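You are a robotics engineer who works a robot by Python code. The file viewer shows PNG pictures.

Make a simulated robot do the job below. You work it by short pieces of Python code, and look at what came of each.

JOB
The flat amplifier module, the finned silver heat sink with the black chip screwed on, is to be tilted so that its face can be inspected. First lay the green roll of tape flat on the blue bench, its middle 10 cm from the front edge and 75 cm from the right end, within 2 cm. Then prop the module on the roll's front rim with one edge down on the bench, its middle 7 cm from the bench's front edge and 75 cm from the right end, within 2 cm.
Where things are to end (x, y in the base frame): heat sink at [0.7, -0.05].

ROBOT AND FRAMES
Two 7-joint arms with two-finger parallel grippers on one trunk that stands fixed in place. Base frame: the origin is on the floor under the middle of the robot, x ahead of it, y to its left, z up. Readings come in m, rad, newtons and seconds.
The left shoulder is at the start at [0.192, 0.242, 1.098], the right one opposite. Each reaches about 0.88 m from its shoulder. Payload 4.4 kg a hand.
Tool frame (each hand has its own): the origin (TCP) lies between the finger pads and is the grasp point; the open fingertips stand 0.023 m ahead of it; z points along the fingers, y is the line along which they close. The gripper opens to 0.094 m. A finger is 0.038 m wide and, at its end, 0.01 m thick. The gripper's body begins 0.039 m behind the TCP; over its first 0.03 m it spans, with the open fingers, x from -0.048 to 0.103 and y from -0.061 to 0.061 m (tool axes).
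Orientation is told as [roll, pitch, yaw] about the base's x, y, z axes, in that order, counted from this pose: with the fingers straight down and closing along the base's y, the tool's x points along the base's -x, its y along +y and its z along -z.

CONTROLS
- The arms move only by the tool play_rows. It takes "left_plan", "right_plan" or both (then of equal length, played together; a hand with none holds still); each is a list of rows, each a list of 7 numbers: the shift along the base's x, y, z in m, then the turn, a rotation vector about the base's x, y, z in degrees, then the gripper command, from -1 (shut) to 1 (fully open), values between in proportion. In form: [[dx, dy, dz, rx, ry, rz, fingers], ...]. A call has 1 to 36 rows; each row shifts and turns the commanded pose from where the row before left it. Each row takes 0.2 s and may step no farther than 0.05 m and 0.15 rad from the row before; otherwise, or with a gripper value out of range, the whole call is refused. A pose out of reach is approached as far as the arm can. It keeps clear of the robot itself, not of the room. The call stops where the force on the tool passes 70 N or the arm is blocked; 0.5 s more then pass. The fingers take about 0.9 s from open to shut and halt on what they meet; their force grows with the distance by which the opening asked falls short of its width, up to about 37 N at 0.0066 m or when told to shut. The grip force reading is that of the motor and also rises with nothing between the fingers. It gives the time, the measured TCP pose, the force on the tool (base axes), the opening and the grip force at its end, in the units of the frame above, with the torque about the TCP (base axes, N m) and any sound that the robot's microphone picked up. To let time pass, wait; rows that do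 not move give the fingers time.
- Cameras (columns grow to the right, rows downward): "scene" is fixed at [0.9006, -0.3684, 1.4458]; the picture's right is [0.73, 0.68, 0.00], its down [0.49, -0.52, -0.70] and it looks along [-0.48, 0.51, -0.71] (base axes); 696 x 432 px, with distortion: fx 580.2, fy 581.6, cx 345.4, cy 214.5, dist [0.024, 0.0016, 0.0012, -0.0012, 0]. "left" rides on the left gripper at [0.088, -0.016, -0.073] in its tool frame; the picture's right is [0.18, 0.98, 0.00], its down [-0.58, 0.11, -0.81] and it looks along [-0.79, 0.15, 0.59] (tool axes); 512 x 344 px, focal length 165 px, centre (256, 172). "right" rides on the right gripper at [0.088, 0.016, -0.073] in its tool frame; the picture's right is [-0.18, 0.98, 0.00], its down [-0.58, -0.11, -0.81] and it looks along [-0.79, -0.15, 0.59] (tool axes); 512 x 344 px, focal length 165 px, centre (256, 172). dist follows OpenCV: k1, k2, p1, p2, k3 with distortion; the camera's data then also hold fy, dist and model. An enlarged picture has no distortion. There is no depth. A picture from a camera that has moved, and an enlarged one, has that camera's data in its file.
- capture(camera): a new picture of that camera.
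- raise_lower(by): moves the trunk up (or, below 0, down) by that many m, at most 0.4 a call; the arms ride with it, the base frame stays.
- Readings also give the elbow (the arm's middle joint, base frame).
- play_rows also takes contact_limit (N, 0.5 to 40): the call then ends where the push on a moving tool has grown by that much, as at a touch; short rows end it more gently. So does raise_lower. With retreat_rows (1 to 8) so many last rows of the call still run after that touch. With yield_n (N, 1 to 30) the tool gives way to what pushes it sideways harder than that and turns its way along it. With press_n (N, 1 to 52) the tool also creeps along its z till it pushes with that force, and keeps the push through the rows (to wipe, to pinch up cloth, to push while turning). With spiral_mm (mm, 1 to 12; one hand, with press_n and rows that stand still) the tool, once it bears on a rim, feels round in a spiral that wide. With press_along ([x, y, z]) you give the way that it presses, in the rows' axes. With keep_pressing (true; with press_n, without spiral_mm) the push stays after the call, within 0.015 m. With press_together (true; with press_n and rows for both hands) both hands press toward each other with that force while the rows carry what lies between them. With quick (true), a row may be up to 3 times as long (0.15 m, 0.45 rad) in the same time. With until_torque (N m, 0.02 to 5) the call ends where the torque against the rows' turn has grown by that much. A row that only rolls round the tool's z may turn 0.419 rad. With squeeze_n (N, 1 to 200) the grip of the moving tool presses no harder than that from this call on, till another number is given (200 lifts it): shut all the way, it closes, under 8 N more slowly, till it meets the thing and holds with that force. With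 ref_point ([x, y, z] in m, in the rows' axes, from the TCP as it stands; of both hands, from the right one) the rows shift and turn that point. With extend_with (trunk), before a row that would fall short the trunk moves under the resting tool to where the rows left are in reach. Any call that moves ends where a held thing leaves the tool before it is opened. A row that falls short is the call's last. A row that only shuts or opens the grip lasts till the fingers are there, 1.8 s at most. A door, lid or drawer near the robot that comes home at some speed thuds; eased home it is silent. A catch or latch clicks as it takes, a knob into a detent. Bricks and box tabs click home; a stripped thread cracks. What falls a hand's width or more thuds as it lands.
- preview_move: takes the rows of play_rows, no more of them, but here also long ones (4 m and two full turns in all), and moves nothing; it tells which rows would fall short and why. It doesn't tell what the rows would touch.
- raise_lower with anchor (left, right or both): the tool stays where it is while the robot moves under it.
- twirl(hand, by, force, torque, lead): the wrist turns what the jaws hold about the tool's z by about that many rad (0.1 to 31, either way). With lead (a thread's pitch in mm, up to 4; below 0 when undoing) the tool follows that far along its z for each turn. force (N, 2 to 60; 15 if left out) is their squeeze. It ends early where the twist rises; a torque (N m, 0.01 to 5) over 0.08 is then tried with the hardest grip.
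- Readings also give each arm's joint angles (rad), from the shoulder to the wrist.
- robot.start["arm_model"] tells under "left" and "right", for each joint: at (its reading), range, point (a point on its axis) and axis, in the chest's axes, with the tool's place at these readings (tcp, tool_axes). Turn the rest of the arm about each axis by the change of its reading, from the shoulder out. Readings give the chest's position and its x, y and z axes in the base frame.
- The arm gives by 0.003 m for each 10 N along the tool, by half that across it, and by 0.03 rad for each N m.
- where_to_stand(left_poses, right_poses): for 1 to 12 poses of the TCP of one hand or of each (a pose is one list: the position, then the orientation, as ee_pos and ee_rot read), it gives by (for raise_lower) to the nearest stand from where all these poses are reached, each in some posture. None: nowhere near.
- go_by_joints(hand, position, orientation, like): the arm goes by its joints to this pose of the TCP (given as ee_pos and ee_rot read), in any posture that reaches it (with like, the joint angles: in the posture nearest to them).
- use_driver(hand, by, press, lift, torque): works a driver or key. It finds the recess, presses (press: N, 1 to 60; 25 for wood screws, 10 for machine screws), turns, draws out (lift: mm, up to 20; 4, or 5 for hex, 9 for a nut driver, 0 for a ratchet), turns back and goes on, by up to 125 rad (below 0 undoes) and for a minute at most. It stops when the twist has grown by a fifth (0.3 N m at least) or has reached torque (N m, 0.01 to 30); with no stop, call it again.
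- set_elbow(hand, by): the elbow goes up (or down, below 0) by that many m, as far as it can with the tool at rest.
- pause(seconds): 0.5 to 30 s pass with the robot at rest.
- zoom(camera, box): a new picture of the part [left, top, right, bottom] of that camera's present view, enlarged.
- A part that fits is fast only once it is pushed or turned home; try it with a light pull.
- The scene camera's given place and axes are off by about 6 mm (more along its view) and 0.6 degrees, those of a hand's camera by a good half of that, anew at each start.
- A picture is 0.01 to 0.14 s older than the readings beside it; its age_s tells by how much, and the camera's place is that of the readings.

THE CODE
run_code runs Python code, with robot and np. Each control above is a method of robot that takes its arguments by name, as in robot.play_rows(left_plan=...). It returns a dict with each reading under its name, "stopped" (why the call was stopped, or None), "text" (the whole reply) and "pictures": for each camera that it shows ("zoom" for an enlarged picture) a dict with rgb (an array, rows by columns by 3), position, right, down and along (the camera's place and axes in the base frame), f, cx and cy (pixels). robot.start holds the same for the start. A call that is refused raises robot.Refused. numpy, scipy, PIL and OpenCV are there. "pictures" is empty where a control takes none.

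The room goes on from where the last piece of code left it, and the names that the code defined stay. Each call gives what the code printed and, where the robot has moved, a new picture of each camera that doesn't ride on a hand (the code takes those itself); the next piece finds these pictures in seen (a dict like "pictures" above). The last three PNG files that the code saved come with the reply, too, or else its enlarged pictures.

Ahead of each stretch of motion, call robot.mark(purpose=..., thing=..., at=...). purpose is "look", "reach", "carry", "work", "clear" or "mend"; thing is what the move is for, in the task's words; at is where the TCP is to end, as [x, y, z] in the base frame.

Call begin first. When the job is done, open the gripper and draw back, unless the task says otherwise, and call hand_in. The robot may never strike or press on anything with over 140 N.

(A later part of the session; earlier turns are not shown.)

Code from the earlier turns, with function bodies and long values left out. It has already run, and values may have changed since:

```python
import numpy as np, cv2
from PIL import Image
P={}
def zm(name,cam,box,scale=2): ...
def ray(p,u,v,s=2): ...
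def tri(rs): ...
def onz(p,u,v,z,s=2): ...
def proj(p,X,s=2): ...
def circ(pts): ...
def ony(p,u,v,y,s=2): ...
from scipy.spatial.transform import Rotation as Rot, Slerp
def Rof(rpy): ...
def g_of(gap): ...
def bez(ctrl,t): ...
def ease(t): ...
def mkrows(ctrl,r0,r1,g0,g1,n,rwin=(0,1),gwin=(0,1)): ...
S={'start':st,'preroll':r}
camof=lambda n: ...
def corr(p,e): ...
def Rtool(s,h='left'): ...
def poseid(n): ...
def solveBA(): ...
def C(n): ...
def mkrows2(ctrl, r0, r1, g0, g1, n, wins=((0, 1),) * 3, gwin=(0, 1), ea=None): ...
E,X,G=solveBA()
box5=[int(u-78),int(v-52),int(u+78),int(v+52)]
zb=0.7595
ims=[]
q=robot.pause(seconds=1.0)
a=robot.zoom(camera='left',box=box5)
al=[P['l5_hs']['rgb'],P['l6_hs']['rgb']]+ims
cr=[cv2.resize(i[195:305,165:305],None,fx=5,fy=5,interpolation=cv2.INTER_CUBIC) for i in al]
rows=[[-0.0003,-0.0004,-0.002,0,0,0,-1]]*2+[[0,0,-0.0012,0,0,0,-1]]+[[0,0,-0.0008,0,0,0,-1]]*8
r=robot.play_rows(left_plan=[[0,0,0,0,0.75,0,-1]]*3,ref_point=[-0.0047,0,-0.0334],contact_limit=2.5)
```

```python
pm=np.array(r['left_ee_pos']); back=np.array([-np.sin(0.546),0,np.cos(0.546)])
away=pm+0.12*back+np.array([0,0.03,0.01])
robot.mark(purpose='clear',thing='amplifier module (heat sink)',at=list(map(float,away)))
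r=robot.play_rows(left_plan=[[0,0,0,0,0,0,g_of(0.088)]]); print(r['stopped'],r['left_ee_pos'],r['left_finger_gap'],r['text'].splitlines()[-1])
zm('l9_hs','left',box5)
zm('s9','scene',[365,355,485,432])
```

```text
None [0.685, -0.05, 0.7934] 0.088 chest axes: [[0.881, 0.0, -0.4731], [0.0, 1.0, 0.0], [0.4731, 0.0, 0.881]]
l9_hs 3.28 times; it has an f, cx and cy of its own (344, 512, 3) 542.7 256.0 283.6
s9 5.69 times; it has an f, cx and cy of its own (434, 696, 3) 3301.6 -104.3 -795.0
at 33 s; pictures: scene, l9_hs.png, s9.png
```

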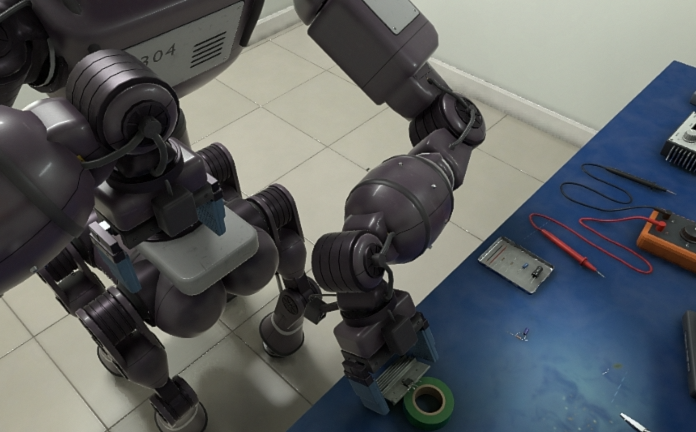

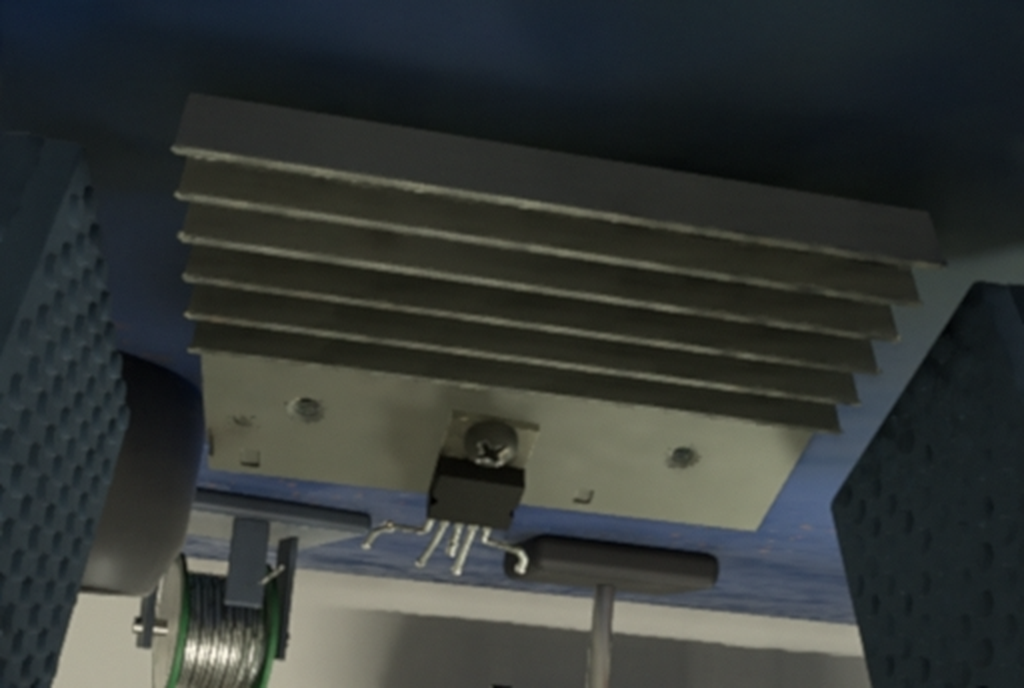

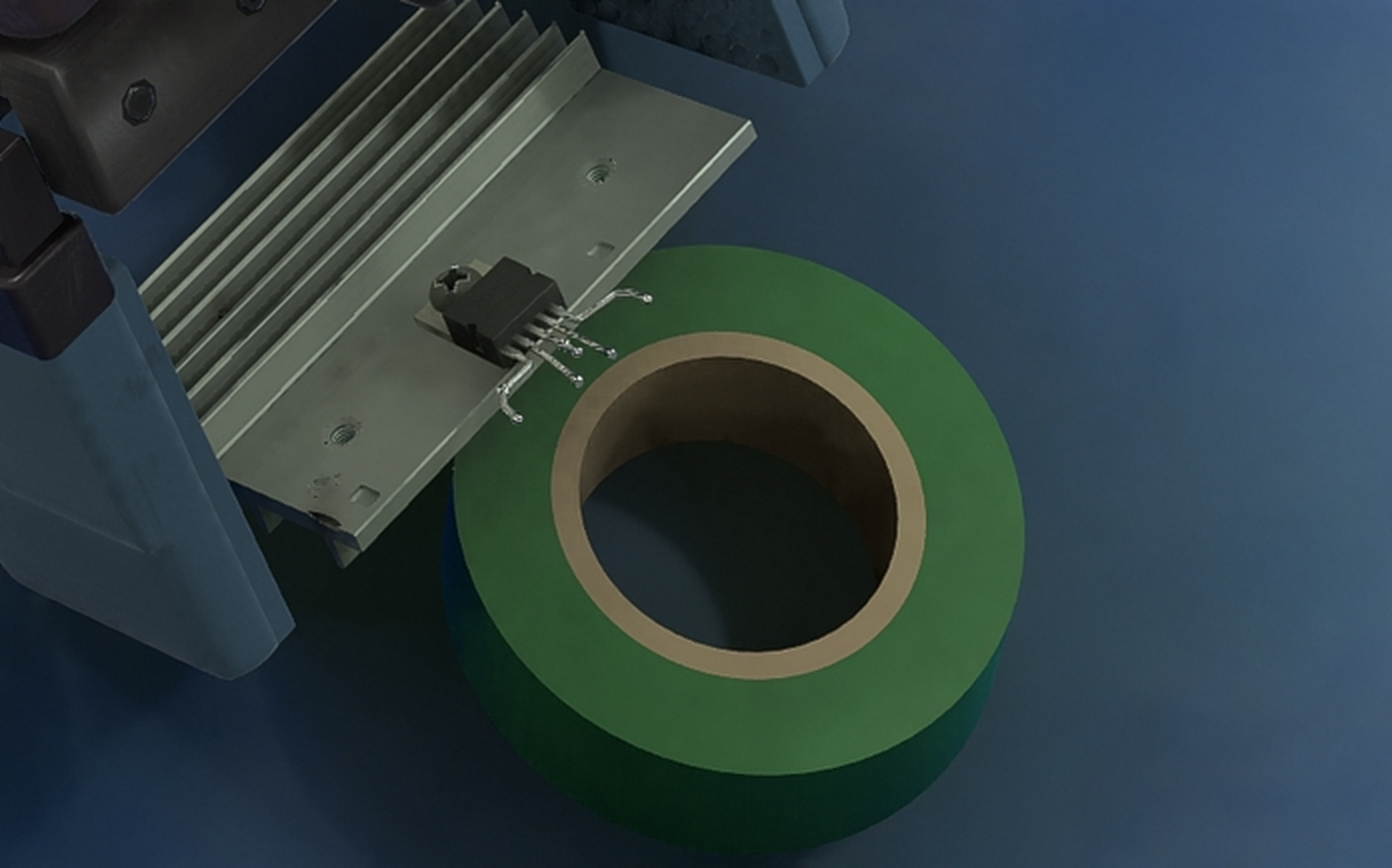

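```python
away=pm+0.11*back+np.array([0,0.05,0.025])
robot.mark(purpose='clear',thing='amplifier module (heat sink)',at=list(map(float,away)))
rt=[0,-0.546,0]
rows=mkrows([pm,pm+0.08*back,away],rt,rt,g_of(0.088),1,9,gwin=(0,0.3))
r=robot.play_rows(left_plan=rows); print(r['text'])
zm('s10','scene',[358,350,472,432])
c=robot.capture(camera='left'); P['l10']=c['pictures']['left']
u,v=proj(C('l10'),[0.71,-0.05,0.772],1); print(u,v)
zm('l10_hs','left',[int(u-54),max(0,int(v-40)),int(u+54),max(0,int(v-40))+72])
```

```text
max step 0.02342937926881151 0.0
time: 34.8
left_ee_pos: [0.6282, -0.0021, 0.9122]
left_ee_rot: [-0.001, -0.548, -0.003]
left_contact_force: [-1.0, 0.0, -1.1]
left_ft_torque: [0.05, -0.02, 0.02]
left_finger_gap: 0.0938
left_grip_force: 0.0
left_joint angles: [1.513, 0.632, -0.967, 2.068, 0.677, -1.854, 1.45]
left_elbow: [0.5311, 0.3356, 0.9561]
right_ee_pos: [0.4907, -0.2057, 1.0135]
right_ee_rot: [-0.002, -0.002, 0.001]
right_contact_force: [0.7, 0.6, 1.2]
right_ft_torque: [0.04, -0.04, 0.03]
right_finger_gap: 0.0942
right_grip_force: 0.0
right_joint angles: [1.422, 1.297, -0.559, 2.456, 1.752, -1.85, 1.485]
right_elbow: [0.4305, -0.5321, 1.0731]
left joints allow a turn about the tool's z of: [5.411, -1.745]
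trunk travel left (down, up): [-0.116, 0.272]
chest position: [0.1514, 0.0001, 1.1069]
chest axes: [[0.8809, 0.0, -0.4732], [0.0, 1.0, 0.0], [0.4732, 0.0, 0.8809]]
s10 5.35 times; it has an f, cx and cy of its own (434, 696, 3) 3101.4 -23.5 -720.4
216.88136897164722 51.85493431649353
l10_hs 4.74 times; it has an f, cx and cy of its own (344, 512, 3) 783.9 445.6 764.6
at 35 s; pictures: scene, s10.png, l10_hs.png
```

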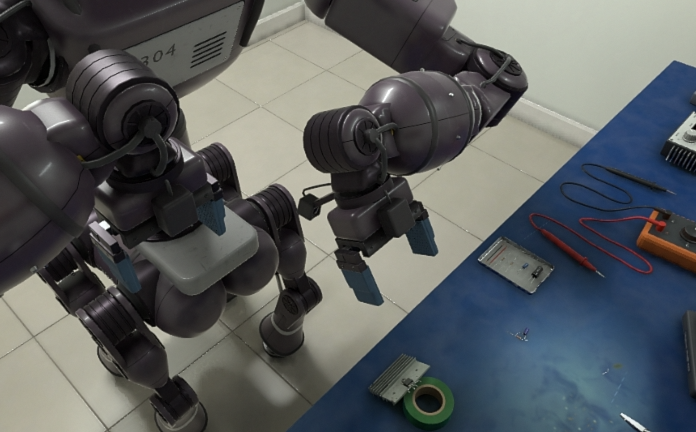

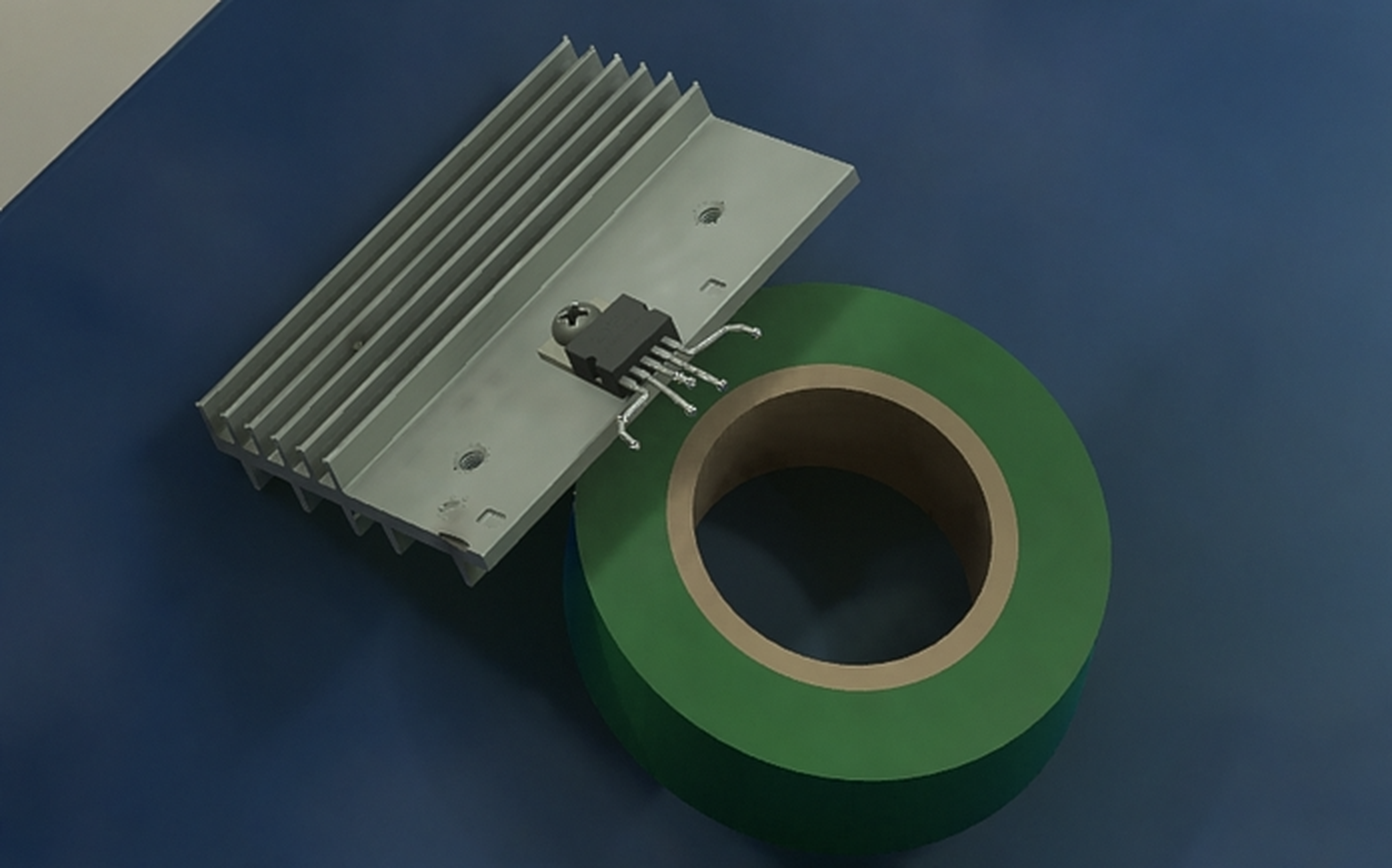

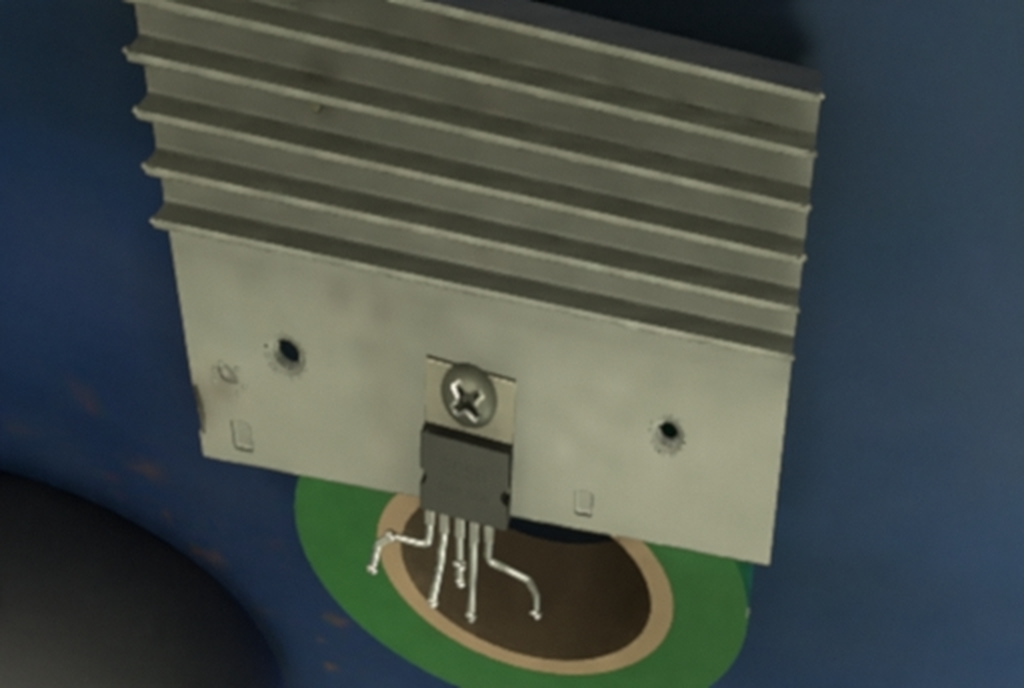

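```python
M={'nl':[(485,557),(203,457)],'nr':[(853,166),(769,563)],'hl':[(471,458),(288,354)],'hr':[(709,213),(668,434)],'fr':[(566,37),(825,96)],'screw':[(573,314),(466,403)]}
A=np.array([X[k] for k in M]); B=np.array([tri([ray(C(n),*uv) for n,uv in zip(['s10','l10_hs'],M[k])])[0] for k in M])
Rm,rs=Rot.align_vectors(B-B.mean(0),A-A.mean(0)); T=lambda p: Rm.apply(np.array(p)-A.mean(0))+B.mean(0)
print('resid',rs,'tilt',np.degrees(np.arccos(Rm.apply([0,0,1])[2])))
print('middle',T([0.725,0.0651,0.7655]),'low edge',T([[0.744,0.0304,zb],[0.744,0.0998,zb]]),'top rib',T([0.707,0.065,zb]))
print('roll',circ(np.array([onz(C('s10'),*uv,G[2]) for uv in [(830,283),(1111,555),(870,780),(575,510),(1030,380),(680,700),(1050,705)]])))
print('edge',onz(C('s10'),0,212,zb),onz(C('s10'),222,0,zb))
```

```text
resid 0.0006221109816990719 tilt 31.574299067506278
middle [ 0.6918 -0.0519  0.7741] low edge [[ 0.679  -0.0172  0.7588]
 [ 0.6786 -0.0866  0.7592]] top rib [ 0.7103 -0.0519  0.7784]
roll (array([ 0.7371, -0.0512]), np.float64(0.030746732474584076), np.float64(0.00043615415164450334))
edge [ 0.6308 -0.0811  0.7595] [ 0.6308 -0.0395  0.7595]
at 35 s; pictures: none, as the robot has not moved
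```

Request:
hand_in()

```text
Handed in.
```

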